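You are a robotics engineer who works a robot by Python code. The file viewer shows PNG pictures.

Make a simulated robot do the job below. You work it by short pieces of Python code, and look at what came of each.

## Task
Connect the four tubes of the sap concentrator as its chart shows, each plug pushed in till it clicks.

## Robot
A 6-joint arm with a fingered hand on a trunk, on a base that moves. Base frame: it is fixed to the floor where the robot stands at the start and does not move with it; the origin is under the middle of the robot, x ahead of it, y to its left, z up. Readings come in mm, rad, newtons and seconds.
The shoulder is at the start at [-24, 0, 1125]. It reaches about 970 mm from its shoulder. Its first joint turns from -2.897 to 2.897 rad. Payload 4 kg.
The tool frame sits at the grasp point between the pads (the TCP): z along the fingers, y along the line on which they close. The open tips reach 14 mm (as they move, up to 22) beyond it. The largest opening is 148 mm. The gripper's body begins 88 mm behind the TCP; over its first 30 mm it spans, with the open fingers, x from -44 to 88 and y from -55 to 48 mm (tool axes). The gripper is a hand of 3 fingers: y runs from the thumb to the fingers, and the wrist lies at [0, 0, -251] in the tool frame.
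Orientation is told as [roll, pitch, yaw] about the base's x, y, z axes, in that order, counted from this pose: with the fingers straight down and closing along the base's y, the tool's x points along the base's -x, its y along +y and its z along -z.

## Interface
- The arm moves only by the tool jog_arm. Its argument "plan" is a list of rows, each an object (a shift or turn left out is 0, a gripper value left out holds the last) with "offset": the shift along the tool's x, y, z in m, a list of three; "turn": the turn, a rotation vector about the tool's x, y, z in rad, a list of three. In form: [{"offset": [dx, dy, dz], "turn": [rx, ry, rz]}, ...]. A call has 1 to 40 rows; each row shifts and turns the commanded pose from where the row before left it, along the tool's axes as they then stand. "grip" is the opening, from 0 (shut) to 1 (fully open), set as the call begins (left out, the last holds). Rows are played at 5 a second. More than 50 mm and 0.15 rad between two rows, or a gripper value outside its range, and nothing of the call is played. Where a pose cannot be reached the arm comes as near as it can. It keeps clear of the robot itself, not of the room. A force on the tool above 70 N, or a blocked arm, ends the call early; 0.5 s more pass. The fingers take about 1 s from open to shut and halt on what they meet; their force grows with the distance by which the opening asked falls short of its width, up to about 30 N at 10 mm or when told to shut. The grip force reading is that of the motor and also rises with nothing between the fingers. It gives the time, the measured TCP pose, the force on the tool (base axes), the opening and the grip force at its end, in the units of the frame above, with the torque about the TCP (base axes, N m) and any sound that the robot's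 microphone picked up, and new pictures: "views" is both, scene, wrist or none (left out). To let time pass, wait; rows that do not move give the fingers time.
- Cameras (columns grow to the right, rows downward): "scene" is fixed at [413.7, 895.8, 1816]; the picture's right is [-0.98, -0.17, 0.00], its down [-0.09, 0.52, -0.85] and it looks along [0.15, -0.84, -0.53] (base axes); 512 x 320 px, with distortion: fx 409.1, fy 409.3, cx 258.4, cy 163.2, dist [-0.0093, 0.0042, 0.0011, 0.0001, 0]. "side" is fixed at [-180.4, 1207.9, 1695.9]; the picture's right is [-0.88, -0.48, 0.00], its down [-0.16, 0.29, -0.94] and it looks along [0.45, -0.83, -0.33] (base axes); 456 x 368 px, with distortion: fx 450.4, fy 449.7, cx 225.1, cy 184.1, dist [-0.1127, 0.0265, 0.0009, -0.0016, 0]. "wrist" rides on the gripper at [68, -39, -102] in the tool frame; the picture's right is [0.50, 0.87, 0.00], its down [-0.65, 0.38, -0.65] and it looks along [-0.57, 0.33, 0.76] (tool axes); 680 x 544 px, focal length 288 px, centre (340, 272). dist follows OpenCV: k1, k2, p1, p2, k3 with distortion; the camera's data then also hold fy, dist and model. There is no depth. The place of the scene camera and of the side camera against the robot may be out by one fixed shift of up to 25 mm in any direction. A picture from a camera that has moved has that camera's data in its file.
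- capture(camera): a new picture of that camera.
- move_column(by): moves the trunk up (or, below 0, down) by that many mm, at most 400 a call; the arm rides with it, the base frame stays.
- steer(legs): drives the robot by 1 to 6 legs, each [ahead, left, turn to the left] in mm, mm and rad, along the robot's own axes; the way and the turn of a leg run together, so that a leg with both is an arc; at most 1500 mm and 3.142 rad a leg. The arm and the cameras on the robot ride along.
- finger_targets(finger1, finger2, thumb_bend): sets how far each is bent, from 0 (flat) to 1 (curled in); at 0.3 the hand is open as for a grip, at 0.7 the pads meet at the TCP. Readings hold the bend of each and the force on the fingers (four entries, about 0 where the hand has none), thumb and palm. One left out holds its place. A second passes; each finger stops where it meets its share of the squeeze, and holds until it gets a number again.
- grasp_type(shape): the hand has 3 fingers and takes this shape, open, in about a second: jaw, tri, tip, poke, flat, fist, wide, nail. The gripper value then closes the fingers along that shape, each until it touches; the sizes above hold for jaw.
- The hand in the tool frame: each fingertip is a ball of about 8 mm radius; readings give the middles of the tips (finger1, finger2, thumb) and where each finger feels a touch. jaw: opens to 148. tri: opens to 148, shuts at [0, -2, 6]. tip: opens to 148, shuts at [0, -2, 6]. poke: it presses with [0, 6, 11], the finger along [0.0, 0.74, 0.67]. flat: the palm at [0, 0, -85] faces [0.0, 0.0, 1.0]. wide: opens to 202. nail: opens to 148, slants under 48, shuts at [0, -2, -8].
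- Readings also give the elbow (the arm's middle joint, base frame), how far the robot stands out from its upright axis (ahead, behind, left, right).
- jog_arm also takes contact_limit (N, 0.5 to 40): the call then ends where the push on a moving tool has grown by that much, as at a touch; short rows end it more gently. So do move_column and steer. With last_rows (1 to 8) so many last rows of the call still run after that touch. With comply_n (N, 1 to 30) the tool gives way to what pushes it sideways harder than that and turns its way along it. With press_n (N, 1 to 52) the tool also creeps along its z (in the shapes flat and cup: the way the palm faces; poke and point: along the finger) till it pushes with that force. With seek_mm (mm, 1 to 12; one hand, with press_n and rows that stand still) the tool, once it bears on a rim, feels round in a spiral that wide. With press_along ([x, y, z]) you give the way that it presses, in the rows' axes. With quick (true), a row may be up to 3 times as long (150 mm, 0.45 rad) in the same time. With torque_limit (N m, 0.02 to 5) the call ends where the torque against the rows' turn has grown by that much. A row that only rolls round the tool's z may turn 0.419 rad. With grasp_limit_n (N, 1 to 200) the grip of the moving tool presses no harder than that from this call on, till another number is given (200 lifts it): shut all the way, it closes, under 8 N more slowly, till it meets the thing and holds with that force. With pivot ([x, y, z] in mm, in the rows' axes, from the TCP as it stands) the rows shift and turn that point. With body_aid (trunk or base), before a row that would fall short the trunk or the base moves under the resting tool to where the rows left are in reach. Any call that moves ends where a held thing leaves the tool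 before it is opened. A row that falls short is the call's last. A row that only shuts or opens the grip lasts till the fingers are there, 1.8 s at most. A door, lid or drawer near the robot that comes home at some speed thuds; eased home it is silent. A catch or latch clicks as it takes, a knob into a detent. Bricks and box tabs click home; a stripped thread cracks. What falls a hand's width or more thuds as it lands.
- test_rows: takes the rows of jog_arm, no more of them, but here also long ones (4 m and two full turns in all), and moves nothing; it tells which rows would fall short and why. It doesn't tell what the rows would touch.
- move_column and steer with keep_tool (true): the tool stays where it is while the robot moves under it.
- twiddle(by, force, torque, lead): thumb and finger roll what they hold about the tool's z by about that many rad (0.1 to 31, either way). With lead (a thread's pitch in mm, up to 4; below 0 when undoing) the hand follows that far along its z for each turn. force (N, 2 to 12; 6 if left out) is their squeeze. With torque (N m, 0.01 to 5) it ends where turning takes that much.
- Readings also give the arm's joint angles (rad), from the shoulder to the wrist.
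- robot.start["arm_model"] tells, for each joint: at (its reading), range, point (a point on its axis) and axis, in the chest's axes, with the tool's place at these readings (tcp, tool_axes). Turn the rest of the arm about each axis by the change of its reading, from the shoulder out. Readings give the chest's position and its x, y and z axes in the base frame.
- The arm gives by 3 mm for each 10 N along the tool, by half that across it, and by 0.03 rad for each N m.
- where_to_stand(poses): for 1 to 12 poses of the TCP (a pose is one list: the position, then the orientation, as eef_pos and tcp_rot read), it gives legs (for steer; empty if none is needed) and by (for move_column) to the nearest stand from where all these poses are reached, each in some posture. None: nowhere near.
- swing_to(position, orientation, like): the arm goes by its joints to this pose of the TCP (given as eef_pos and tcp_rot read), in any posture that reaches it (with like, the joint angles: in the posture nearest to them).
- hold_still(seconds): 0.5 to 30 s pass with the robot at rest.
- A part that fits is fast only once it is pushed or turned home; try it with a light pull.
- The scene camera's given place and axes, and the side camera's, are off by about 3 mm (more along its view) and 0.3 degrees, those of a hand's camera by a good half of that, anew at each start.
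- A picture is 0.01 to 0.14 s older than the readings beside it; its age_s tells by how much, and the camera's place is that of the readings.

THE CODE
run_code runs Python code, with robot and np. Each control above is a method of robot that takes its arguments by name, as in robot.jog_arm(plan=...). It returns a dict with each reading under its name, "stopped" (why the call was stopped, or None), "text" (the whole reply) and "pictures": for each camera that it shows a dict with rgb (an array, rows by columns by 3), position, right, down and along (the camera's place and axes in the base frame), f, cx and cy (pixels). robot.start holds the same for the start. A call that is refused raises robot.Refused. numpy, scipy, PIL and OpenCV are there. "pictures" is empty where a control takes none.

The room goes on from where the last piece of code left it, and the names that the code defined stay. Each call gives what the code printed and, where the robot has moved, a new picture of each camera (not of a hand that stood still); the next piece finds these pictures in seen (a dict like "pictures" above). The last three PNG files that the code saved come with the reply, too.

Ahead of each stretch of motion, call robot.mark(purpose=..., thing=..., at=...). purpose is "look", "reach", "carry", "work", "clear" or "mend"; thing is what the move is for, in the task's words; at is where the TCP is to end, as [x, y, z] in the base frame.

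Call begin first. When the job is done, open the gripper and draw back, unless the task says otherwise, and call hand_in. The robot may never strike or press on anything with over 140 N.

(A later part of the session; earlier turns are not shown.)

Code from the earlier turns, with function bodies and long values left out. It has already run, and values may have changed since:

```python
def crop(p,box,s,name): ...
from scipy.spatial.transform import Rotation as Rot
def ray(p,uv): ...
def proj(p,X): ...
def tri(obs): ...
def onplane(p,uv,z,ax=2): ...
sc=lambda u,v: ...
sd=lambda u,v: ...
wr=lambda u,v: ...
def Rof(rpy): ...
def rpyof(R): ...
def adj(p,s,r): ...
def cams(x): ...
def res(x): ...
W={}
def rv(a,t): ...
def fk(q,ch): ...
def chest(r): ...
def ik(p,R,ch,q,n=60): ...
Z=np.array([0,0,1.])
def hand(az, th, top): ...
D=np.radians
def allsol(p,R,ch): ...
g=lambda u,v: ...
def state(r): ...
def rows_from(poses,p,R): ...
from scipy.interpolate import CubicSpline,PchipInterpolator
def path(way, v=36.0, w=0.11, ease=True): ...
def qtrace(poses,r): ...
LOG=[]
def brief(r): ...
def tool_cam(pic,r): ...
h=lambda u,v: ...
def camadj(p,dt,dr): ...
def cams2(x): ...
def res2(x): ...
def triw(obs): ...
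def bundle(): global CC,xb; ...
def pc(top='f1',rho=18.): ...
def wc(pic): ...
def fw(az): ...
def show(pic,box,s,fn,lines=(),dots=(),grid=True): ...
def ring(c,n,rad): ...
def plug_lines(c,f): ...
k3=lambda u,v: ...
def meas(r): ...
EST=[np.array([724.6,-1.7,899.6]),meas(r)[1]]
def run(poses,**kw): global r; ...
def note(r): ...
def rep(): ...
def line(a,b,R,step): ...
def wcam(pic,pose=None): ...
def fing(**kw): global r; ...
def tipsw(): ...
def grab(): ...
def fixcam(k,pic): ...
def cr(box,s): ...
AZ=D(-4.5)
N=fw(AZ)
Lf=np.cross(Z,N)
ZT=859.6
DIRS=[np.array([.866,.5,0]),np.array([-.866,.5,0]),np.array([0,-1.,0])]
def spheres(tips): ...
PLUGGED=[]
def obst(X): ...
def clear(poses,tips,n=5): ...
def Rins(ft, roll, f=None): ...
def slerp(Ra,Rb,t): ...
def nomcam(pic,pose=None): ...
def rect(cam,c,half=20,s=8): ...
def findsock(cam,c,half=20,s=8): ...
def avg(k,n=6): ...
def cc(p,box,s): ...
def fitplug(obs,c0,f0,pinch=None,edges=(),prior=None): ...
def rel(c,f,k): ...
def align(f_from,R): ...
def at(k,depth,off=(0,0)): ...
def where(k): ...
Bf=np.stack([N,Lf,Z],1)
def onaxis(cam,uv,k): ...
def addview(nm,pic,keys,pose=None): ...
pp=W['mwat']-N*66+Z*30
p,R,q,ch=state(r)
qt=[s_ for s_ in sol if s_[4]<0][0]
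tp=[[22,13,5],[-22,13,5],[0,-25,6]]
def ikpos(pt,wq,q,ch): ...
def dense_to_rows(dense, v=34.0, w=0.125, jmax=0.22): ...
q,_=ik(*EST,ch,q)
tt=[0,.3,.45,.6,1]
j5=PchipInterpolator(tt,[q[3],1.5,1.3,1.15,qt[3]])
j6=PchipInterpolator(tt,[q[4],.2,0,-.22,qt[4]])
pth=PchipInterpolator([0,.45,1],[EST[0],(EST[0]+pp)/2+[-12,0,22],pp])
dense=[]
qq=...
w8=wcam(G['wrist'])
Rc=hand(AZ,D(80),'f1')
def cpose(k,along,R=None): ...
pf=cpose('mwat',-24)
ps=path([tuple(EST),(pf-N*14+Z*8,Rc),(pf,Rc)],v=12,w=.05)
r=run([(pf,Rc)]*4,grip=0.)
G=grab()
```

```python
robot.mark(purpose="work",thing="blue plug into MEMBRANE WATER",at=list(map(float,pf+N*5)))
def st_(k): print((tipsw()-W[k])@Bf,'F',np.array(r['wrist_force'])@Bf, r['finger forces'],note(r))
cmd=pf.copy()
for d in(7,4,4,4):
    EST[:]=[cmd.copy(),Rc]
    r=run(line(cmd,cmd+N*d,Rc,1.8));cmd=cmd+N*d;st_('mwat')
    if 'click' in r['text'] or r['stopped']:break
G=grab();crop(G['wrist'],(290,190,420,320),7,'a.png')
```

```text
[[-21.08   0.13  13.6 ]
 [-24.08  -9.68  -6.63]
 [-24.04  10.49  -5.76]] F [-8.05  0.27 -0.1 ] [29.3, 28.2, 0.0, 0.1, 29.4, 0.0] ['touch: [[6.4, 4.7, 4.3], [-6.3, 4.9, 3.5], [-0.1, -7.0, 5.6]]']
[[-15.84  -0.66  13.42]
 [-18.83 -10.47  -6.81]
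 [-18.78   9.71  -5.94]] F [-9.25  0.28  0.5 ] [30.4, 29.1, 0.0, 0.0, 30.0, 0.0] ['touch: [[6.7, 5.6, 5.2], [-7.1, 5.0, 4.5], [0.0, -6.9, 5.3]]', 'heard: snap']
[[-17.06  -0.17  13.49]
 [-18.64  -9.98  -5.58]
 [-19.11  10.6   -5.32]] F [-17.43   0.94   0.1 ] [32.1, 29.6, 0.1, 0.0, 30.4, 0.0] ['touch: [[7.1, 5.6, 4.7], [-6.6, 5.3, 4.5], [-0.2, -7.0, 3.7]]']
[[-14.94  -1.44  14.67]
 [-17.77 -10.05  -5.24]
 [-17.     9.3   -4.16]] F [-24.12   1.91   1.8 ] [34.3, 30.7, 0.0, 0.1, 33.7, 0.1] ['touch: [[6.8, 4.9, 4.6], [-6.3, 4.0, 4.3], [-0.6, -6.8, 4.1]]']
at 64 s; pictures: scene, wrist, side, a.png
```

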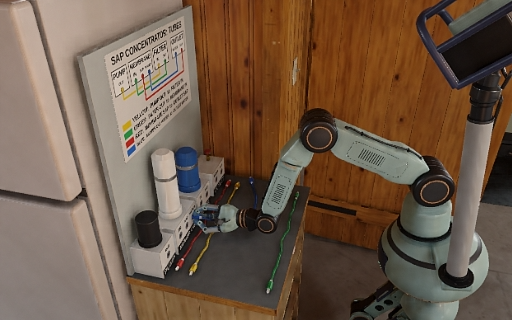

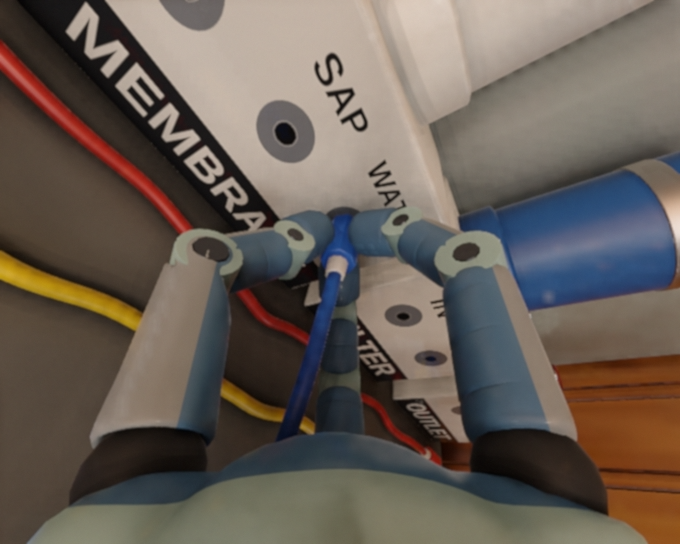

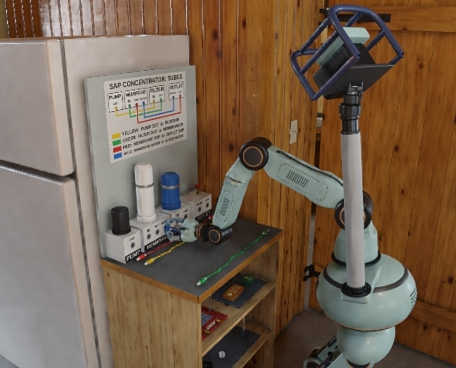

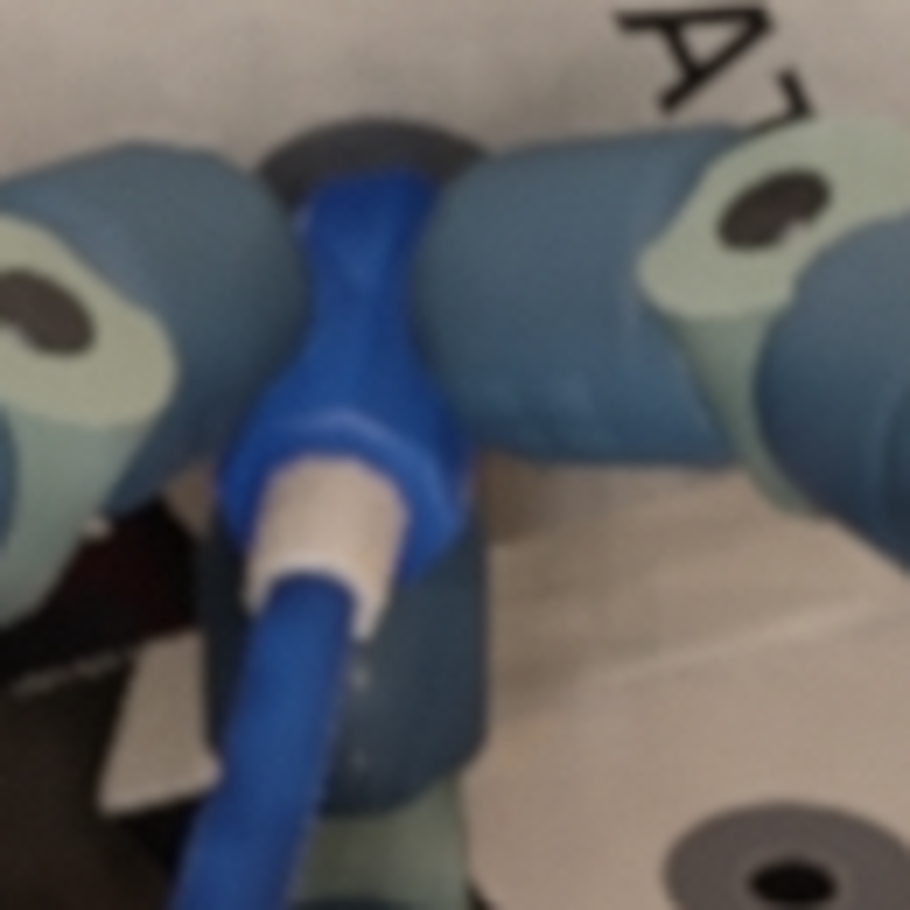

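```python
EST[:]=[cmd.copy(),Rc]
b=pf+N*5.5
r=run(line(cmd,b,Rc,3.5)+[(b,Rc)]*2);st_('mwat')
EST[:]=[b.copy(),Rc]
PLUGGED.append('mwat')
p1=W['mwat']-N*95+Z*62+Lf*15;R1=hand(AZ+D(12),D(64),'f1')
robot.mark(purpose="clear",thing="blue plug in MEMBRANE WATER",at=list(map(float,p1)))
ps=[(b+N*1,Rc)]*3+path([(b+N*1,Rc),(b-N*24+Z*14,Rc),(p1,R1)],v=22,w=.09)
print(clear(ps[5:],tp),qtrace(ps,r)[-1])
r=run(ps,grip=.24);rep()
G=grab();w8=wcam(G['wrist'])
show(w8,(230,130,430,330),5,'a.png',plug_lines(W['mwat']+N*(15-28),N)+[ring(W['mwat'],N,12)])
crop(G['scene'],(140,160,320,310),6,'b.png')
```

```text
[[-16.73  -0.19  14.22]
 [-18.18  -9.28  -5.64]
 [-18.18  11.33  -5.01]] F [1.92 1.05 0.  ] [30.2, 28.8, 0.0, 0.0, 30.2, 0.0] ['mean force: [2.15, 1.66, 0.48]', 'touch: [[7.1, 4.3, 5.5], [-7.5, 4.8, 3.8], [0.1, -7.2, 3.8]]']
[('plug mwat', (8.4, 'f2tip')), ('box', (39.2, 'f1tip')), ('table', (50.9, 'thpip')), ('white', (58.9, 'thtip')), ('blue', (84.5, 'f2tip'))] [-0.09  0.52  2.11 -0.05 -0.74  1.05  0.  ]
{'stopped': None, 'eef_pos': [748.5, -122.6, 981.6], 'tcp_rot': [0.798, 0.892, -2.095], 'wrist_force': [0.4, 0.9, 0.5], 'moment': [0.03, 0.02, 0.01], 'finger_gap': 35.0, 'grip_force': 0.1, 'bend': [0.6, 0.61, 0.6], 'finger forces': [0.0, 0.1, 0.0, 0.1, 0.0, 0.0], 'fingertips': [[22.4, 13.1, 5.6], [-21.4, 13.6, 5.7], [1.0, -24.9, 6.2]], 'joint angles': [-0.094, 0.524, 0.0, 2.108, -0.033, -0.74, 1.047]}
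[]
EST [ 747.81 -122.1   980.94] meas [ 748.66 -122.18  981.49]
at 67 s; pictures: scene, wrist, side, a.png, b.png
```

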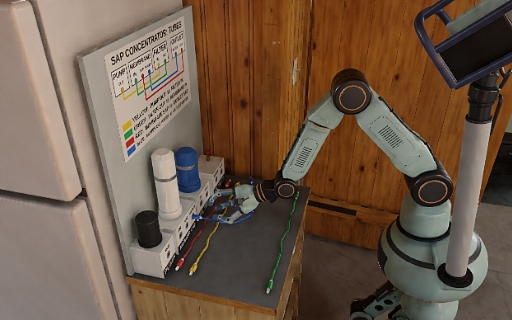

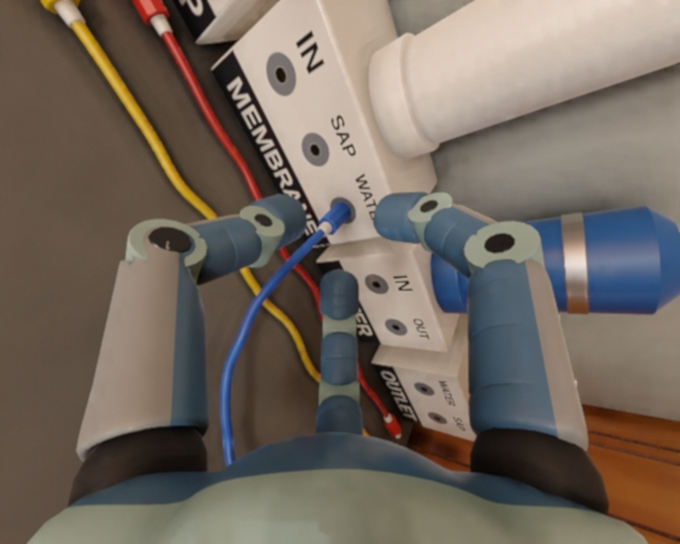

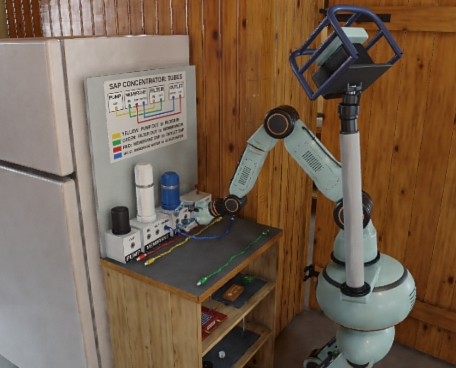

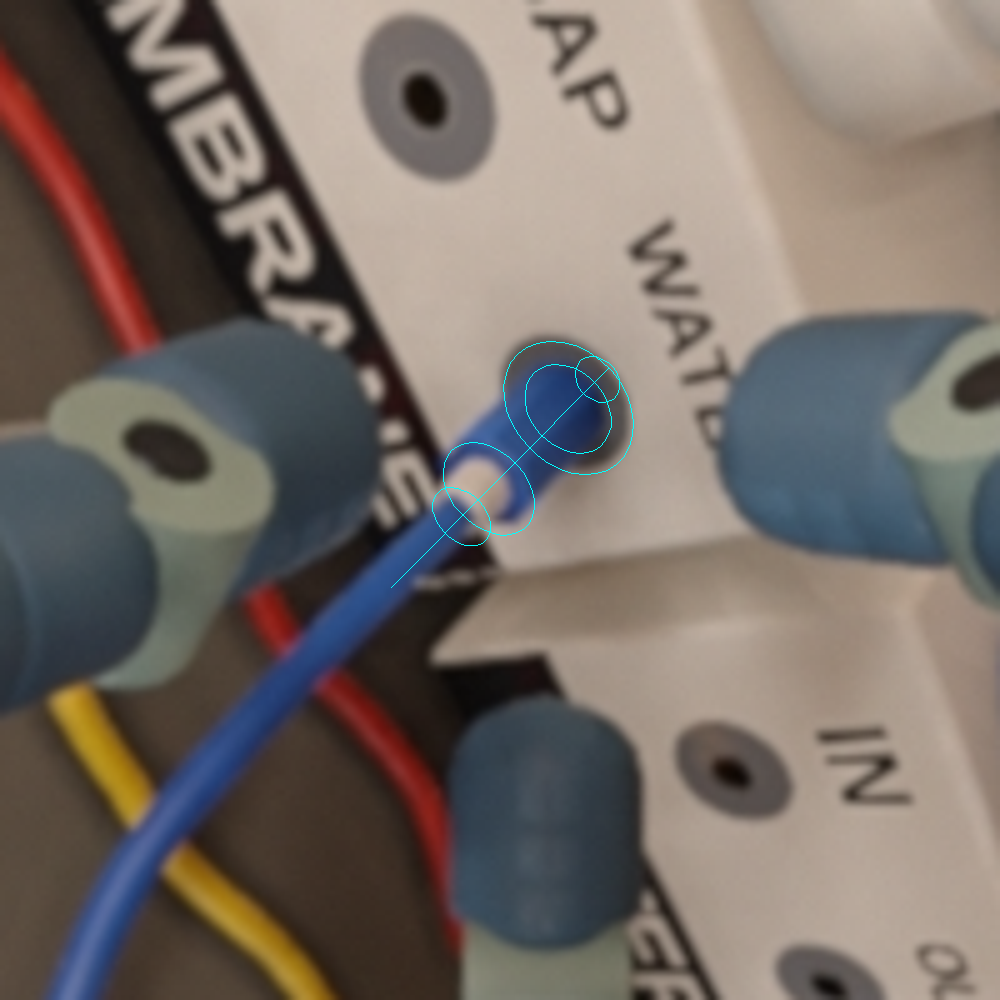

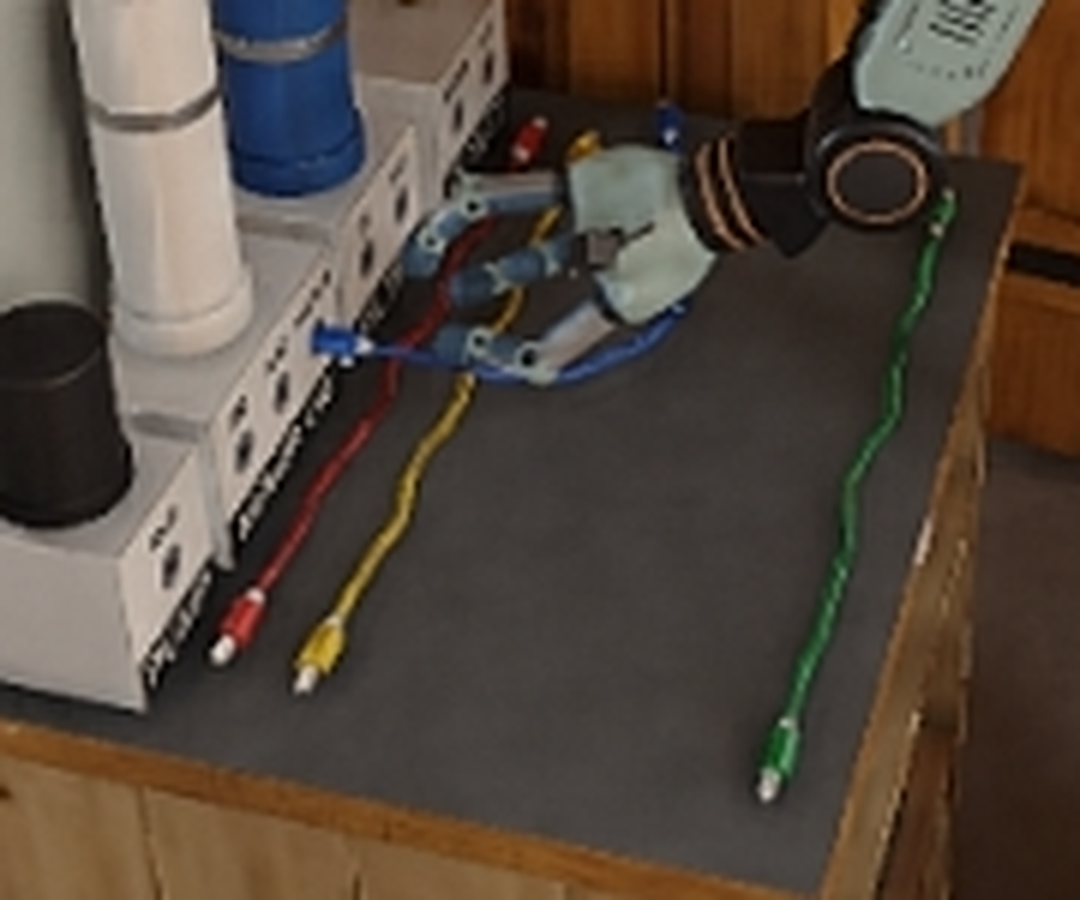

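```python
addview('w11',G['wrist'],('min','msap','mwat','fin','fout','owat','osap'))
tcam=wcam(G['wrist'],(np.zeros(3),np.eye(3)))
d1=DIRS[0];n1=np.array([.5,-.866,0])
for nm,uv in(('PIP',(415,271)),('DIP',(320,295)),('PIP.6',(499,242)),('DIP.6',(428,205))):
    o,d=ray(tcam,uv);X=o+d*(9-o@n1)/(d@n1);print(nm,X@d1,X[2])
def spheres(tips):
    S=[]
    for nm,t,d in zip(('f1','f2','th'),np.array(tips,float),DIRS):
        rho=t@d;lat=t*[1,1,0]-rho*d
        if t[2]<-20: dip=d*-4+[0,0,-31];pip=d*30+[0,0,-37]
        else: dip=d*(rho+11+max(0,25-rho)*.2)+lat*.85+[0,0,t[2]-15.5];pip=d*(55+(rho-25)*(.45 if rho<25 else .23))+lat*.55+[0,0,-38]
        root=d*40+[0,0,-85]
        S+=[(nm+'tip',t,9),(nm+'dip',dip,10),(nm+'mid',(dip+pip)/2,10),(nm+'pip',pip,11),(nm+'prox',(pip+root)/2,11),(nm+'root',root,13),(nm+'palm',d*34+[0,0,-102],17)]
    S+=[('palm',np.array([0,0,-122.]),38),('neck',np.array([0,0,-160.]),34),('neck2',np.array([0,0,-200.]),40),('wrist',np.array([0,0,-251.]),55),('cam',np.array([72,-41,-108.]),21)]
    return S
TK={'L':np.array([[-17.6,-11.3,-44.4],[-26.3,15.2,5.6],[0,-10,6.]]),'R':np.array([[26.3,15.2,5.6],[17.6,-11.3,-44.4],[0,-10,6.]])}
def Kpose(side,az,th,dip=3.):
    # side L: thumb left, finger 2 right, finger 1 folded; side R is its mirror. dip: the finger stands that many degrees lower than the thumb
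    T_=TK[side];fi=T_[1] if side=='L' else T_[0];sg=1 if side=='L' else -1
    u=(fi-T_[2]);u/=np.linalg.norm(u);zz=Z-u*(u@Z);zz/=np.linalg.norm(zz);v=np.cross(u,zz)*sg
    if v[1]<0:v=-v
    ft_=v*np.cos(th)+zz*np.sin(th);f=fw(az);right=np.cross(f,Z)*sg
    uw=right*np.cos(D(dip))-Z*np.sin(D(dip))
    R=np.stack([f,uw,np.cross(f,uw)],1)@np.stack([ft_,u,np.cross(ft_,u)],1).T
    return R,(fi+T_[2])/2,ft_
def F_(X): return (np.array(X)-W['mwat'])@Bf+[0,0,W['mwat'][2]-ZT]   # depth, left, height over the top
def Wf(s,l,h): return W['mwat']+Bf@[s,l,h-(W['mwat'][2]-ZT)]
for k in('rL','yL','rR','yR'):print(k,F_(W[k]))
for psi,th in((40,42),(45,42),(45,36)):
    R,m,ft_=Kpose('L',AZ+D(90-psi),D(th));p=Wf(-10.5,155,9.5)-R@TK['L'][1]
    print(psi,th,[s_ for s_ in allsol(p,R,ch) if s_[4]<0],clear([(p,R)],TK['L']))
    print({nm:F_(p+R@c).round().tolist() for nm,c,rad in spheres(TK['L']) if nm[:2]!='f1' or nm=='f1pip'})
```

```text
min [ 0.    1.17 -0.7 ] (72, array([-1.17,  0.7 , 11.86]), np.float64(0.05))
msap [ 0.    1.04 -0.31] (72, array([-1.04,  0.31, 11.86]), np.float64(0.09))
mwat [ 0.    1.05 -0.2 ] (48, array([-1.05,  0.2 , 11.82]), np.float64(0.12))
PIP 30.39433250363875 -37.71554276048518
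DIP -3.556528276809335 -30.99857309719735
PIP.6 53.69451284235714 -39.36273228782757
DIP.6 41.77603506128993 -7.4082096572804375
rL [-24.56 172.4    8.65]
yL [-73.6  180.12   8.76]
rR [ -27.99 -291.36    6.96]
yR [ -68.47 -284.46    6.55]
40 42 [array([-0.15,  0.91,  1.31, -1.97, -0.48,  2.28])] [('box', (-0.3, 'f2dip')), ('table', (0.5, 'f2tip')), ('black', (23.5, 'f2tip')), ('white', (34.6, 'f2pip')), ('plug mwat', (73.3, 'f2palm'))]
{'f1pip': [-38.0, 176.0, 67.0], 'f2tip': [-11.0, 155.0, 10.0], 'f2dip': [-10.0, 138.0, 19.0], 'f2mid': [-11.0, 125.0, 27.0], 'f2pip': [-11.0, 112.0, 36.0], 'f2prox': [-26.0, 105.0, 55.0], 'f2root': [-40.0, 98.0, 75.0], 'f2palm': [-50.0, 94.0, 88.0], 'thtip': [-38.0, 178.0, 11.0], 'thdip': [-57.0, 171.0, 17.0], 'thmid': [-73.0, 163.0, 22.0], 'thpip': [-90.0, 156.0, 27.0], 'thprox': [-95.0, 143.0, 46.0], 'throot': [-101.0, 130.0, 66.0], 'thpalm': [-102.0, 121.0, 81.0], 'palm': [-80.0, 108.0, 111.0], 'neck': [-94.0, 88.0, 139.0], 'neck2': [-110.0, 66.0, 169.0], 'wrist': [-130.0, 38.0, 206.0], 'cam': [-126.0, 178.0, 119.0]}
45 42 [array([-0.17,  0.89,  1.34, -1.91, -0.4 ,  2.3 ])] [('table', (0.5, 'f2tip')), ('box', (1.1, 'f2dip')), ('black', (23.5, 'f2tip')), ('white', (37.5, 'f2pip')), ('plug mwat', (77.3, 'f2palm'))]
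{'f1pip': [-36.0, 178.0, 67.0], 'f2tip': [-11.0, 155.0, 10.0], 'f2dip': [-11.0, 138.0, 19.0], 'f2mid': [-13.0, 125.0, 27.0], 'f2pip': [-15.0, 112.0, 36.0], 'f2prox': [-30.0, 107.0, 55.0], 'f2root': [-45.0, 101.0, 75.0], 'f2palm': [-56.0, 97.0, 88.0], 'thtip': [-36.0, 181.0, 11.0], 'thdip': [-55.0, 175.0, 17.0], 'thmid': [-72.0, 169.0, 22.0], 'thpip': [-89.0, 163.0, 27.0], 'thprox': [-96.0, 151.0, 46.0], 'throot': [-103.0, 138.0, 66.0], 'thpalm': [-105.0, 129.0, 81.0], 'palm': [-83.0, 114.0, 111.0], 'neck': [-100.0, 95.0, 139.0], 'neck2': [-118.0, 75.0, 169.0], 'wrist': [-140.0, 49.0, 206.0], 'cam': [-123.0, 188.0, 119.0]}
45 36 [array([-0.19,  0.91,  1.25, -2.32, -0.45,  2.71])] [('box', (0.3, 'f2dip')), ('table', (0.5, 'f2tip')), ('black', (23.5, 'f2tip')), ('white', (37.2, 'f2pip')), ('plug mwat', (84.6, 'f2palm'))]
{'f1pip': [-32.0, 182.0, 67.0], 'f2tip': [-11.0, 155.0, 10.0], 'f2dip': [-10.0, 139.0, 20.0], 'f2mid': [-12.0, 127.0, 30.0], 'f2pip': [-13.0, 114.0, 40.0], 'f2prox': [-26.0, 110.0, 60.0], 'f2root': [-39.0, 106.0, 81.0], 'f2palm': [-49.0, 103.0, 96.0], 'thtip': [-36.0, 181.0, 11.0], 'thdip': [-55.0, 175.0, 19.0], 'thmid': [-72.0, 170.0, 25.0], 'thpip': [-88.0, 164.0, 32.0], 'thprox': [-93.0, 153.0, 53.0], 'throot': [-98.0, 142.0, 73.0], 'thpalm': [-99.0, 134.0, 89.0], 'palm': [-75.0, 122.0, 119.0], 'neck': [-90.0, 105.0, 149.0], 'neck2': [-105.0, 86.0, 182.0], 'wrist': [-124.0, 63.0, 223.0], 'cam': [-115.0, 196.0, 124.0]}
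at 67 s; pictures: none, as the robot has not moved
```

```python
TR_=TK['L'].copy();TR_[2]=[0,-22.5,6]
Rk,m,ft_=Kpose('L',AZ+D(45),D(42),dip=12)
def f2at(s,l,h,R=None): 
    R=Rk if R is None else R
    return Wf(s,l,h)-R@TR_[1]
pr=f2at(-11,155,10.5)
print(clear([(pr,Rk)],TR_),[s_ for s_ in allsol(pr,Rk,ch) if s_[4]<0]);print({nm:F_(pr+Rk@c).round().tolist() for nm,c,rad in spheres(TR_) if nm[:2]!='f1' or nm=='f1pip'})
h0=f2at(-58,162,32)
ps=path([tuple(EST),(h0+Z*45-Lf*45-N*12,slerp(EST[1],Rk,.7)),(h0,Rk)],v=30,w=.11)
print(len(ps),clear(ps,TR_));print(qtrace(ps,r)[:,:6])
print(robot.test_rows(plan=rows_from(ps,*EST))['text'])
```

```text
[('box', (0.7, 'f2dip')), ('table', (1.5, 'f2tip')), ('black', (24.0, 'f2tip')), ('white', (34.0, 'f2pip')), ('plug mwat', (68.1, 'f2palm'))] [array([-0.13,  0.93,  1.26, -1.99, -0.57,  2.47])]
{'f1pip': [-30.0, 171.0, 73.0], 'f2tip': [-11.0, 155.0, 10.0], 'f2dip': [-11.0, 137.0, 18.0], 'f2mid': [-12.0, 123.0, 25.0], 'f2pip': [-13.0, 109.0, 33.0], 'f2prox': [-26.0, 102.0, 53.0], 'f2root': [-38.0, 94.0, 73.0], 'f2palm': [-47.0, 89.0, 87.0], 'thtip': [-48.0, 182.0, 14.0], 'thdip': [-64.0, 175.0, 22.0], 'thmid': [-78.0, 168.0, 29.0], 'thpip': [-93.0, 162.0, 36.0], 'thprox': [-95.0, 146.0, 55.0], 'throot': [-97.0, 131.0, 74.0], 'thpalm': [-97.0, 120.0, 89.0], 'palm': [-72.0, 103.0, 114.0], 'neck': [-86.0, 81.0, 142.0], 'neck2': [-100.0, 57.0, 171.0], 'wrist': [-118.0, 27.0, 208.0], 'cam': [-111.0, 175.0, 134.0]}
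10 [('table', (23.0, 'f2tip')), ('box', (47.7, 'f2dip')), ('plug mwat', (47.9, 'f2tip')), ('black', (65.6, 'f2tip')), ('white', (76.1, 'f2pip'))]
[[-0.09  0.52  2.1  -0.08 -0.71  1.06]
 [-0.1   0.52  2.08 -0.18 -0.65  1.1 ]
 [-0.11  0.52  2.03 -0.33 -0.58  1.17]
 [-0.11  0.53  1.97 -0.51 -0.51  1.29]
 [-0.12  0.56  1.91 -0.74 -0.46  1.45]
 [-0.13  0.59  1.83 -1.02 -0.43  1.66]
 [-0.14  0.63  1.74 -1.32 -0.42  1.91]
 [-0.15  0.7   1.63 -1.59 -0.45  2.12]
 [-0.16  0.76  1.54 -1.76 -0.49  2.25]
 [-0.16  0.79  1.49 -1.84 -0.51  2.31]]
every row is in reach
fingertips at the last pose, as now bent (base frame): [[794.0, 61.0, 921.0], [794.0, 26.0, 894.0], [759.0, 52.0, 895.0]]
at 67 s; pictures: scene, wrist, side
```

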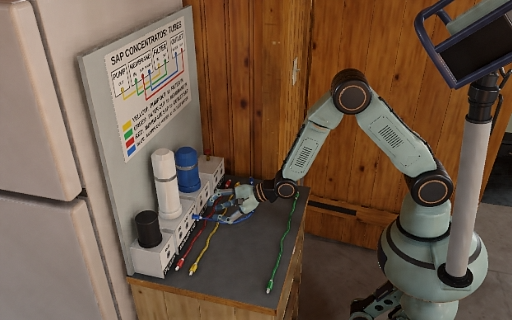

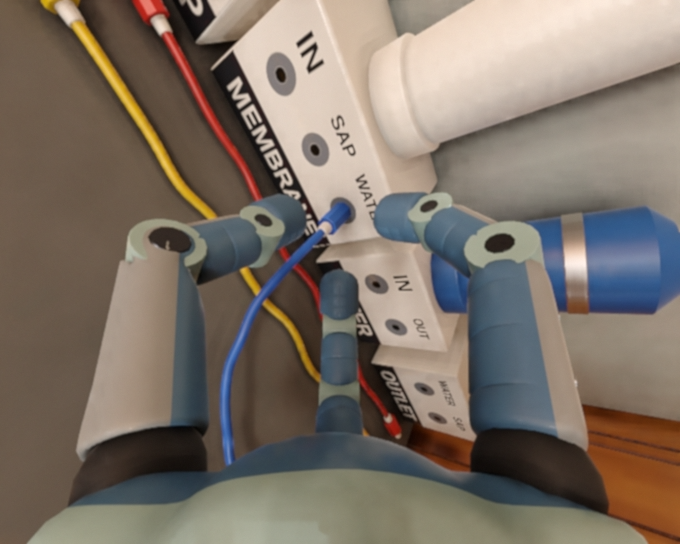

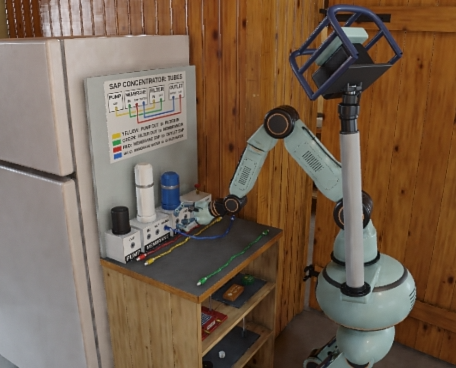

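```python
robot.mark(purpose="reach",thing="yellow tube's left plug",at=list(map(float,f2at(-55,163,11))))
fing(finger1=1.0,finger2=.575,thumb_bend=.62)
h0=f2at(-54,163,30)
ps=path([tuple(EST),(h0+Z*45-Lf*45-N*12,slerp(EST[1],Rk,.72)),(h0,Rk),(f2at(-55,163,11.5),Rk)],v=28,w=.11)
r=run(ps);rep();print(F_(tipsw()))
robot.mark(purpose="work",thing="yellow tube's left plug, drawn aside to reach the red one",at=list(map(float,f2at(-104,163,11))))
if np.linalg.norm(r['wrist_force'])<4:
    ps=path([tuple(EST),(f2at(-104,163,11),Rk)],v=10)
    r=run(ps);rep();print(F_(tipsw()))
G=grab();crop(G['wrist'],(200,130,480,400),3.5,'a.png')
```

```text
{'stopped': None, 'eef_pos': [783.2, 43.3, 887.1], 'tcp_rot': [0.421, 0.654, -1.562], 'wrist_force': [-0.4, 0.7, 0.3], 'moment': [-0.02, 0.0, -0.01], 'finger_gap': 33.4, 'grip_force': 0.0, 'bend': [1.0, 0.57, 0.63], 'finger forces': [0.1, 0.1, 0.0, 0.1, 0.0, 0.0], 'fingertips': [[-18.3, -9.8, -46.8], [-28.4, 15.6, 6.2], [0.1, -15.8, -1.1]], 'joint angles': [-0.157, 0.841, 0.0, 1.457, -1.808, -0.511, 2.278]}
[]
EST [782.97  43.52 886.37] meas [783.94  43.13 886.65]
[[-96.18 142.16  46.66]
 [-52.88 161.13  10.32]
 [-86.69 184.62  22.8 ]]
{'stopped': None, 'eef_pos': [733.3, 48.8, 886.0], 'tcp_rot': [0.421, 0.654, -1.562], 'wrist_force': [0.4, -0.8, 0.4], 'moment': [0.01, 0.0, 0.01], 'finger_gap': 33.4, 'grip_force': 0.0, 'bend': [1.0, 0.57, 0.63], 'finger forces': [0.0, 0.1, 0.0, 0.0, 0.1, 0.0], 'fingertips': [[-18.3, -9.8, -46.8], [-28.4, 15.6, 6.2], [0.1, -15.8, -1.1]], 'joint angles': [-0.182, 0.752, 0.0, 1.67, -1.564, -0.48, 2.019]}
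[]
EST [733.75  47.93 885.78] meas [733.86  48.84 885.83]
[[-146.53  143.89   45.82]
 [-103.22  162.92    9.51]
 [-137.07  186.38   21.97]]
at 73 s; pictures: scene, wrist, side, a.png
```

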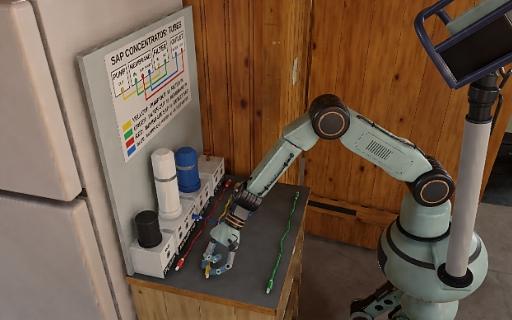

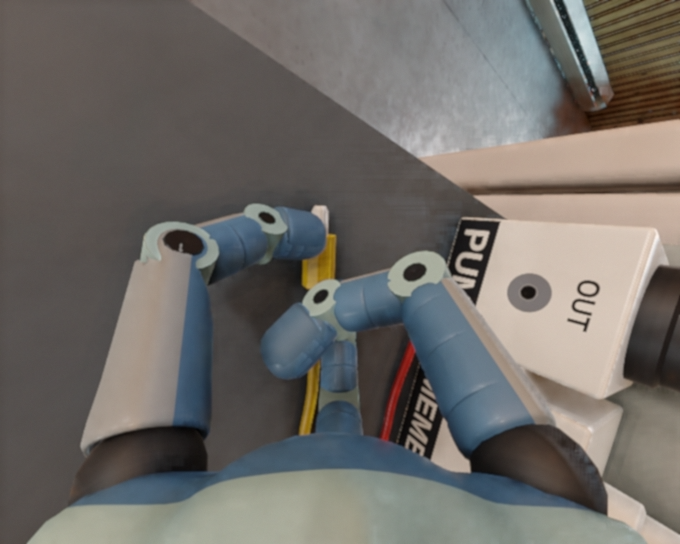

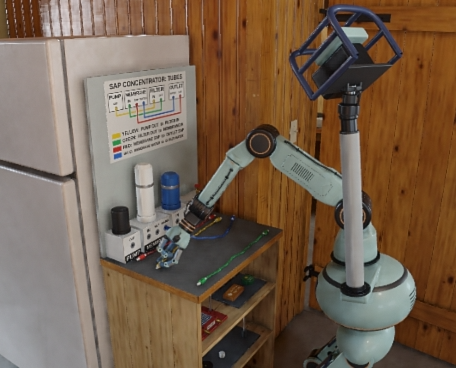

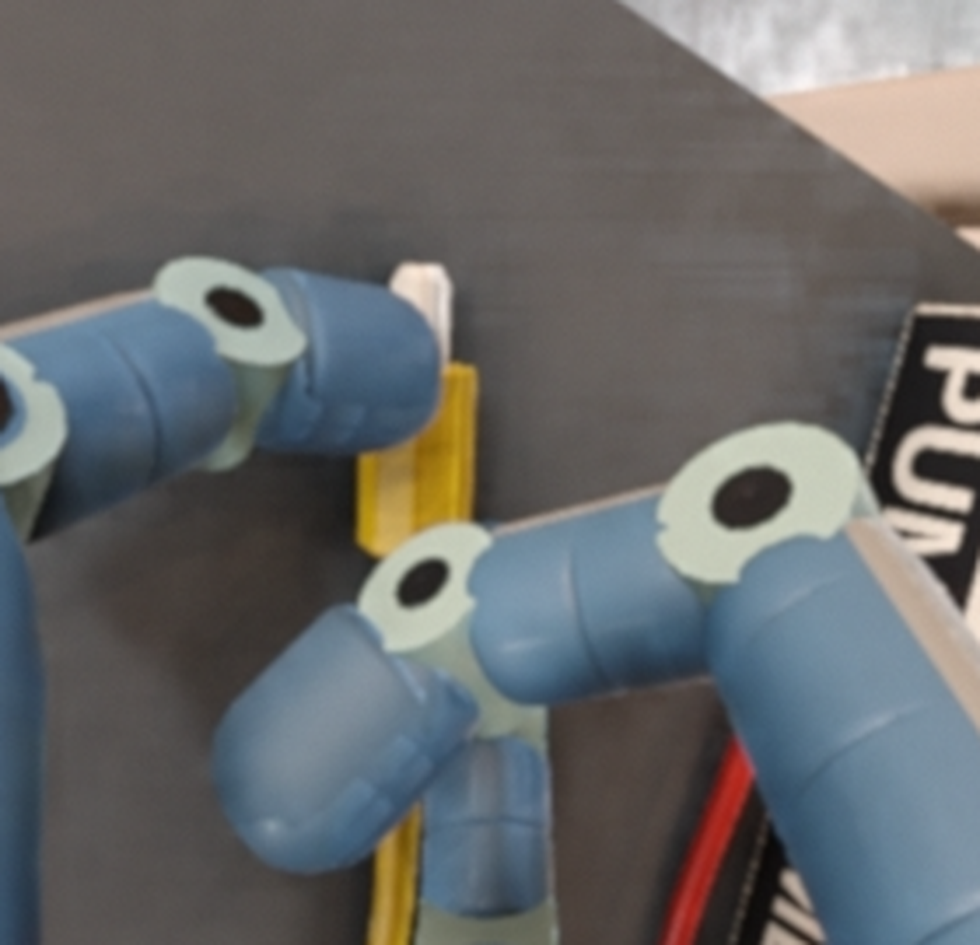

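```python
addview('w12',G['wrist'],('pump',))
TR_=np.array(r['fingertips'])
Rk2,m,ft_=Kpose('L',AZ+D(43),D(43),dip=5)
ps=path([tuple(EST),(f2at(-96,162,24),Rk),(f2at(-60,158,34,Rk2),Rk2),(f2at(-13,154,27,Rk2),Rk2)],v=20)
pr=f2at(-11,154,10.5,Rk2);print(clear(ps,TR_),clear([(pr,Rk2)],TR_));print({nm:F_(pr+Rk2@c).round().tolist() for nm,c,rad in spheres(TR_) if nm[:2]!='f1' or nm=='f1pip'})
robot.mark(purpose="reach",thing="red tube's left plug",at=list(map(float,pr)))
r=run(ps);rep();print(F_(tipsw()))
G=grab();w8=wcam(G['wrist'])
X,o,i=findsock(w8,W['pump']);print((X-W['pump'])@Bf,i)
show(w8,(200,130,480,400),3.5,'a.png',plug_lines(W['rL'],fw(D(83)))+[np.array([Wf(0,120,0),Wf(0,225,0)])],list(tipsw())+[Wf(-11,154,10.5)])
crop(G['scene'],(150,220,250,300),10,'b.png')
```

```text
pump [-0.   -0.32  0.06] (72, array([ 0.32, -0.06, 11.98]), np.float64(0.05))
[('box', (4.0, 'f2tip')), ('table', (5.9, 'f2tip')), ('black', (26.2, 'f2tip')), ('white', (40.4, 'f2pip')), ('plug mwat', (83.4, 'f2palm'))] [('table', (1.5, 'f2tip')), ('box', (2.0, 'f2tip')), ('black', (24.4, 'f2tip')), ('white', (38.9, 'f2pip')), ('plug mwat', (77.1, 'f2palm'))]
{'f1pip': [-36.0, 177.0, 71.0], 'f2tip': [-11.0, 154.0, 10.0], 'f2dip': [-12.0, 137.0, 19.0], 'f2mid': [-15.0, 124.0, 28.0], 'f2pip': [-18.0, 111.0, 37.0], 'f2prox': [-33.0, 106.0, 56.0], 'f2root': [-47.0, 101.0, 75.0], 'f2palm': [-58.0, 97.0, 89.0], 'thtip': [-45.0, 179.0, 18.0], 'thdip': [-63.0, 174.0, 24.0], 'thmid': [-78.0, 170.0, 27.0], 'thpip': [-93.0, 166.0, 30.0], 'thprox': [-98.0, 153.0, 49.0], 'throot': [-104.0, 140.0, 69.0], 'thpalm': [-106.0, 130.0, 83.0], 'palm': [-85.0, 114.0, 112.0], 'neck': [-102.0, 94.0, 140.0], 'neck2': [-120.0, 73.0, 169.0], 'wrist': [-143.0, 47.0, 206.0], 'cam': [-122.0, 188.0, 124.0]}
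{'stopped': None, 'eef_pos': [822.7, 34.7, 900.4], 'tcp_rot': [0.529, 0.564, -1.535], 'wrist_force': [0.3, -0.3, -0.6], 'moment': [-0.01, -0.02, 0.0], 'finger_gap': 33.4, 'grip_force': 0.0, 'bend': [1.0, 0.57, 0.63], 'finger forces': [0.0, 0.0, 0.0, 0.0, 0.1, 0.1], 'fingertips': [[-18.3, -9.8, -46.8], [-28.4, 15.6, 6.2], [0.1, -15.8, -1.1]], 'joint angles': [-0.173, 0.853, 0.0, 1.372, -1.892, -0.403, 2.334]}
[]
EST [822.74  34.78 900.01] meas [823.05  34.85 900.54]
[[-59.91 139.51  61.1 ]
 [-12.57 154.06  27.88]
 [-46.48 179.56  35.05]]
[-0.    0.39 -0.84] (50, array([-0.39,  0.84, 12.02]), np.float64(0.04))
at 75 s; pictures: scene, wrist, side, a.png, b.png
```

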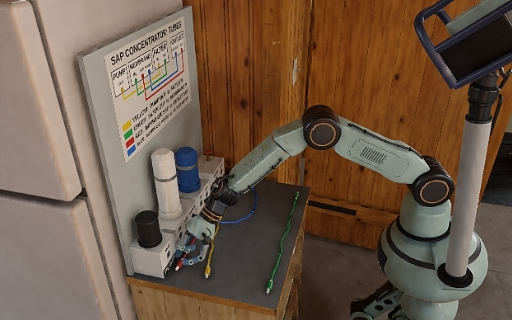

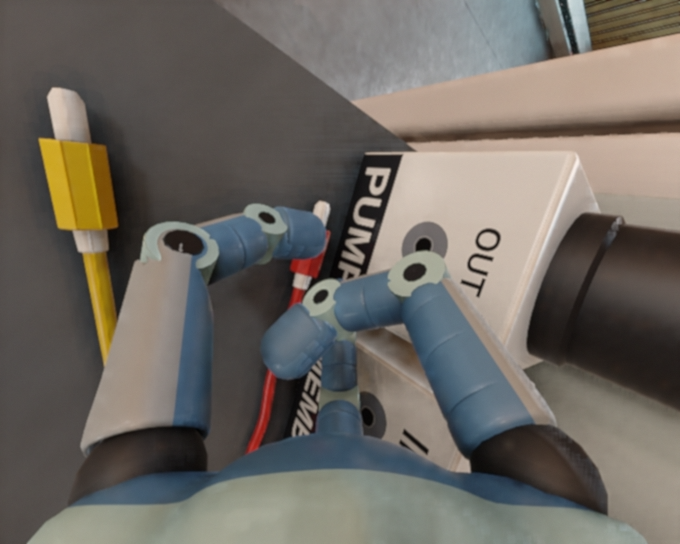

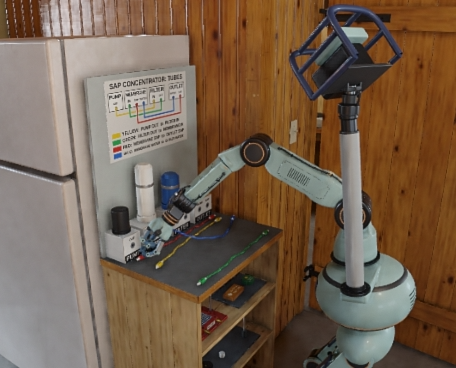

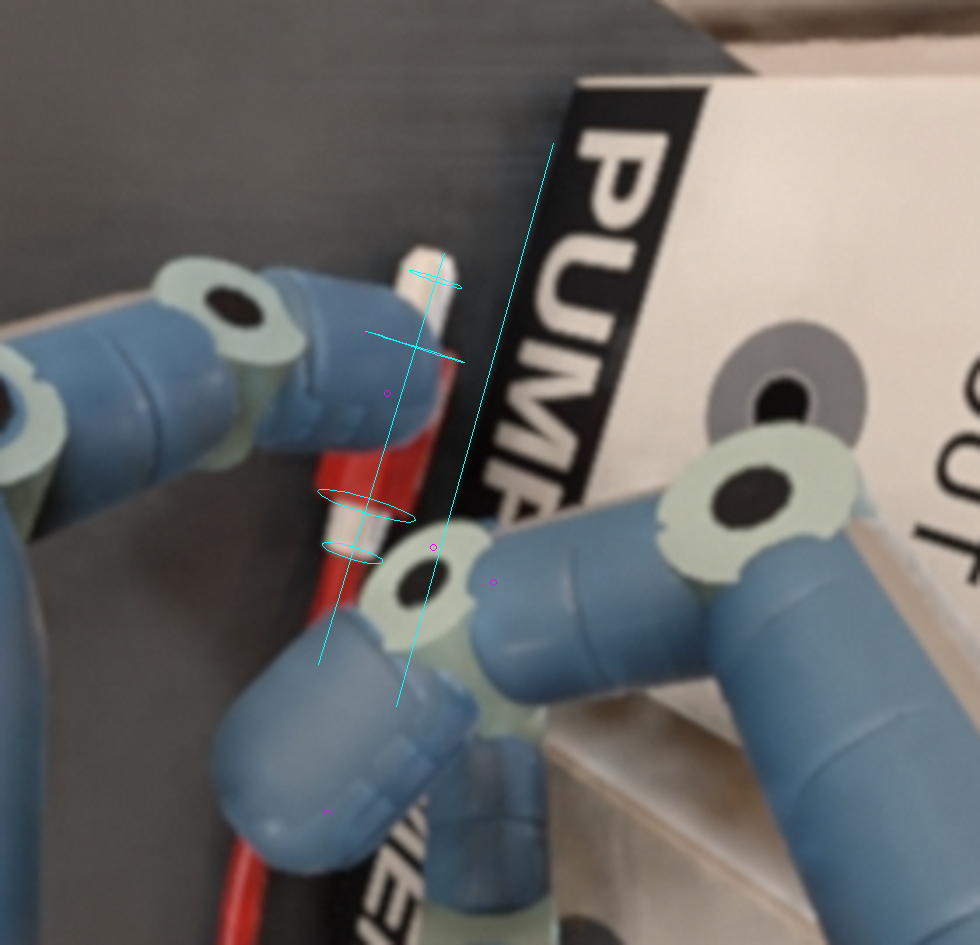

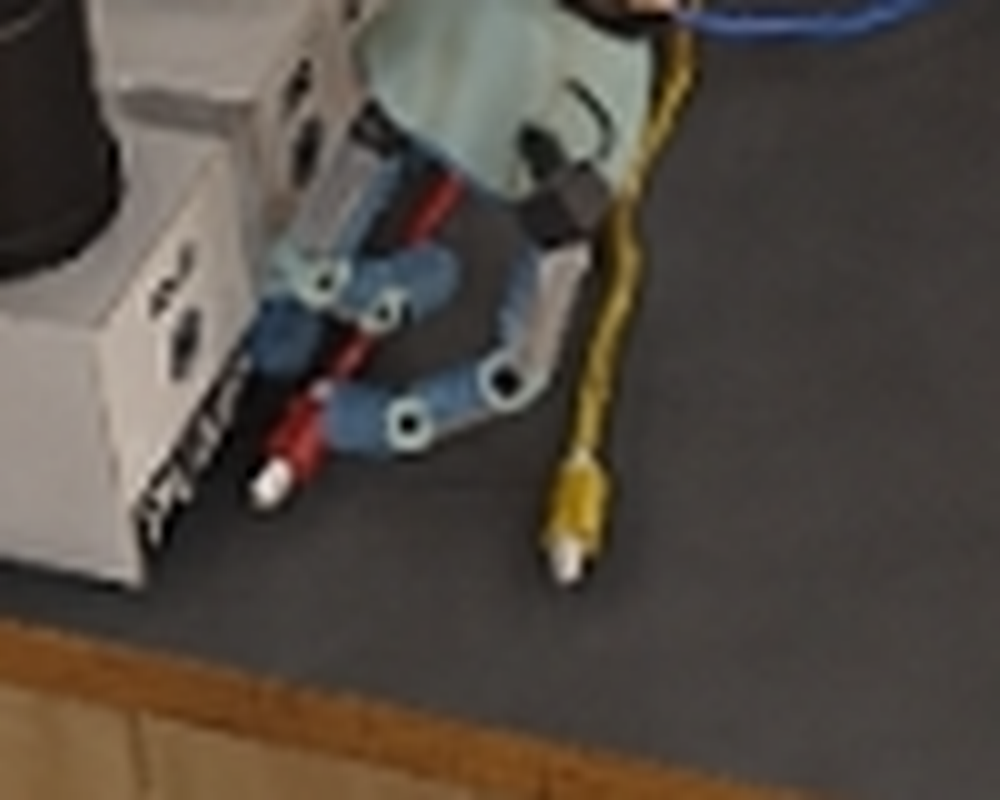

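```python
for x in LOG[14:]:print(x['clock'],x['bend'],x['fingertips'],x['finger forces'])
tcam=wcam(G['wrist'],(np.zeros(3),np.eye(3)))
for nm,uv in(('PIP',(181,243)),('DIP',(266.5,217))):print(nm,onplane(tcam,uv,9,0))
A=onplane(w8,(66,101),867.2);B=onplane(w8,(93,251),867.2);print('yellow',F_(A),F_(B),np.linalg.norm(A-B),np.degrees(np.arctan2(*(A-B)[[1,0]])))
```

```text
35.0 [0.69, 0.6, 0.72] [[9.2, 4.8, 5.0], [-22.5, 9.7, 9.9], [-0.1, 0.5, 0.2]] [11.1, 13.9, 0.0, 0.0, 19.8, 0.0]
36.0 [0.7, 0.6, 0.72] [[7.4, 4.3, 4.6], [-22.5, 9.7, 9.9], [-0.1, 0.5, 0.2]] [4.9, 13.2, 0.0, 0.0, 0.0, 0.0]
37.3 [0.71, 0.58, 0.7] [[7.4, 3.6, 4.6], [-27.3, 12.3, 10.1], [0.0, -8.9, 5.9]] [9.0, 0.2, 0.1, 0.0, 0.0, 0.1]
38.6 [0.69, 0.58, 0.7] [[8.6, 4.6, 5.4], [-26.0, 11.2, 8.3], [-0.5, -8.0, 6.1]] [0.0, 0.0, 0.0, 0.0, 0.0, 0.0]
39.4 [0.68, 0.57, 0.7] [[9.4, 5.9, 5.5], [-27.7, 15.2, 6.2], [-0.5, -8.0, 6.1]] [0.2, 0.1, 0.1, 0.0, 0.1, 0.0]
40.6 [0.67, 0.67, 0.83] [[11.1, 6.4, 6.6], [-14.8, 4.9, 4.6], [0.2, 7.6, -4.8]] [0.0, 3.6, 0.1, 0.1, 18.8, 0.1]
41.7 [0.68, 0.71, 0.88] [[9.8, 6.5, 6.2], [-10.9, 2.5, 0.8], [-0.3, 10.9, -7.1]] [0.0, 0.0, 0.1, 0.1, 16.1, 0.0]
42.9 [0.68, 0.75, 0.64] [[9.8, 6.5, 6.2], [-5.1, -3.3, -4.5], [-0.4, -20.0, 5.8]] [0.1, 0.0, 0.0, 0.0, 0.0, 0.0]
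43.7 [0.68, 0.76, 0.64] [[9.8, 6.5, 6.2], [-2.1, -2.0, -5.5], [-0.4, -20.0, 5.8]] [0.0, 0.0, 0.0, 0.1, 0.0, 0.0]
44.9 [0.9, 0.56, 0.64] [[-18.3, -9.5, -24.8], [-29.0, 16.0, 5.6], [-0.4, -20.0, 5.8]] [0.0, 0.0, 0.1, 0.0, 0.0, 0.0]
45.9 [1.0, 0.56, 0.66] [[-17.6, -11.3, -44.4], [-29.0, 16.0, 5.6], [0.0, -13.2, 1.4]] [0.1, 0.0, 0.0, 0.0, 0.1, 0.1]
47.1 [1.0, 0.61, 0.74] [[-17.6, -11.3, -44.4], [-20.0, 10.9, 9.8], [0.1, 2.5, -4.0]] [0.0, 5.9, 0.0, 0.1, 11.2, 0.0]
48.0 [1.0, 0.62, 0.73] [[-17.6, -11.3, -44.4], [-19.0, 8.4, 9.6], [-0.3, 2.2, -4.4]] [0.0, 9.2, 0.0, 0.1, 15.9, 0.0]
50.4 [1.0, 0.66, 0.74] [[-17.6, -11.3, -44.4], [-15.7, 3.5, 6.5], [0.1, 4.4, -5.9]] [0.0, 8.4, 0.0, 0.0, 13.0, 0.1]
51.7 [1.0, 0.52, 0.63] [[-17.6, -11.3, -44.4], [-37.9, 16.5, 8.1], [0.0, -16.3, 1.2]] [0.0, 0.0, 0.0, 0.0, 0.1, 0.1]
53.5 [1.0, 0.56, 0.63] [[-17.6, -11.3, -44.4], [-29.4, 16.7, 6.5], [0.2, -15.0, -1.1]] [0.0, 0.0, 0.0, 0.1, 0.0, 0.0]
57.1 [0.61, 0.61, 0.6] [[22.1, 13.5, 5.9], [-21.8, 12.6, 6.3], [0.3, -26.1, 6.6]] [0.1, 0.0, 0.0, 0.0, 0.0, 0.0]
58.8 [0.61, 0.61, 0.6] [[22.1, 13.5, 5.9], [-21.8, 12.6, 6.3], [0.3, -26.1, 6.6]] [0.1, 0.0, 0.0, 0.0, 0.0, 0.0]
60.1 [0.67, 0.67, 0.67] [[12.6, 7.6, 5.8], [-12.5, 7.2, 6.2], [-0.2, -14.3, 6.1]] [4.5, 4.9, 0.0, 0.0, 5.0, 0.0]
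61.2 [0.68, 0.68, 0.67] [[11.1, 7.1, 4.7], [-11.5, 5.3, 5.3], [-0.6, -11.7, 5.2]] [29.3, 28.2, 0.0, 0.1, 29.4, 0.0]
62.0 [0.68, 0.68, 0.67] [[11.1, 7.1, 4.7], [-11.5, 5.3, 5.3], [-0.6, -11.7, 5.2]] [30.4, 29.1, 0.0, 0.0, 30.0, 0.0]
62.6 [0.68, 0.68, 0.67] [[10.6, 7.6, 3.4], [-10.8, 6.5, 5.2], [-0.3, -11.2, 4.7]] [32.1, 29.6, 0.1, 0.0, 30.4, 0.0]
63.5 [0.68, 0.68, 0.67] [[10.6, 7.6, 3.4], [-11.1, 4.9, 4.1], [-0.3, -11.2, 4.7]] [34.3, 30.7, 0.0, 0.1, 33.7, 0.1]
64.8 [0.68, 0.68, 0.67] [[10.6, 7.6, 3.4], [-11.1, 5.5, 5.4], [-0.2, -12.0, 5.3]] [30.2, 28.8, 0.0, 0.0, 30.2, 0.0]
67.5 [0.6, 0.61, 0.6] [[22.4, 13.1, 5.6], [-21.4, 13.6, 5.7], [1.0, -24.9, 6.2]] [0.0, 0.1, 0.0, 0.1, 0.0, 0.0]
68.7 [0.91, 0.57, 0.62] [[-17.8, -9.4, -26.9], [-28.4, 15.6, 6.2], [-0.8, -23.6, 6.2]] [0.0, 0.0, 0.0, 0.1, 0.1, 0.1]
71.4 [1.0, 0.57, 0.63] [[-18.3, -9.8, -46.8], [-28.4, 15.6, 6.2], [0.1, -15.8, -1.1]] [0.1, 0.1, 0.0, 0.1, 0.0, 0.0]
73.1 [1.0, 0.57, 0.63] [[-18.3, -9.8, -46.8], [-28.4, 15.6, 6.2], [0.1, -15.8, -1.1]] [0.0, 0.1, 0.0, 0.0, 0.1, 0.0]
75.2 [1.0, 0.57, 0.63] [[-18.3, -9.8, -46.8], [-28.4, 15.6, 6.2], [0.1, -15.8, -1.1]] [0.0, 0.0, 0.0, 0.0, 0.1, 0.1]
PIP [  9.  -54.3 -40.2]
DIP [  9.   -36.31 -11.27]
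yellow [-125.62  202.27    7.6 ] [-114.39  158.01    7.6 ] 45.657754650739165 99.73767628883117
at 75 s; pictures: none, as the robot has not moved
```

```python
fing(finger1=.91,finger2=.585,thumb_bend=.66);rep()
TR_=np.array(r['fingertips']);print(F_(tipsw()))
```

```text
{'stopped': None, 'eef_pos': [822.8, 34.8, 900.1], 'tcp_rot': [0.531, 0.564, -1.535], 'wrist_force': [-0.4, -0.3, 0.1], 'moment': [-0.02, 0.02, 0.04], 'finger_gap': 18.3, 'grip_force': 0.0, 'bend': [0.91, 0.58, 0.67], 'finger forces': [0.0, 0.1, 0.0, 0.0, 0.1, 0.0], 'fingertips': [[-16.3, -9.8, -29.4], [-26.0, 15.8, 6.0], [-0.1, -8.8, 0.6]], 'joint angles': [-0.173, 0.855, 0.0, 1.372, -1.89, -0.401, 2.33]}
['mean force: [-0.15, -0.05, 0.09]']
EST [822.74  34.78 900.01] meas [823.09  34.72 899.68]
[[-52.26 150.06  48.63]
 [-12.66 155.8   28.59]
 [-39.42 178.95  35.83]]
at 76 s; pictures: scene, wrist, side
```

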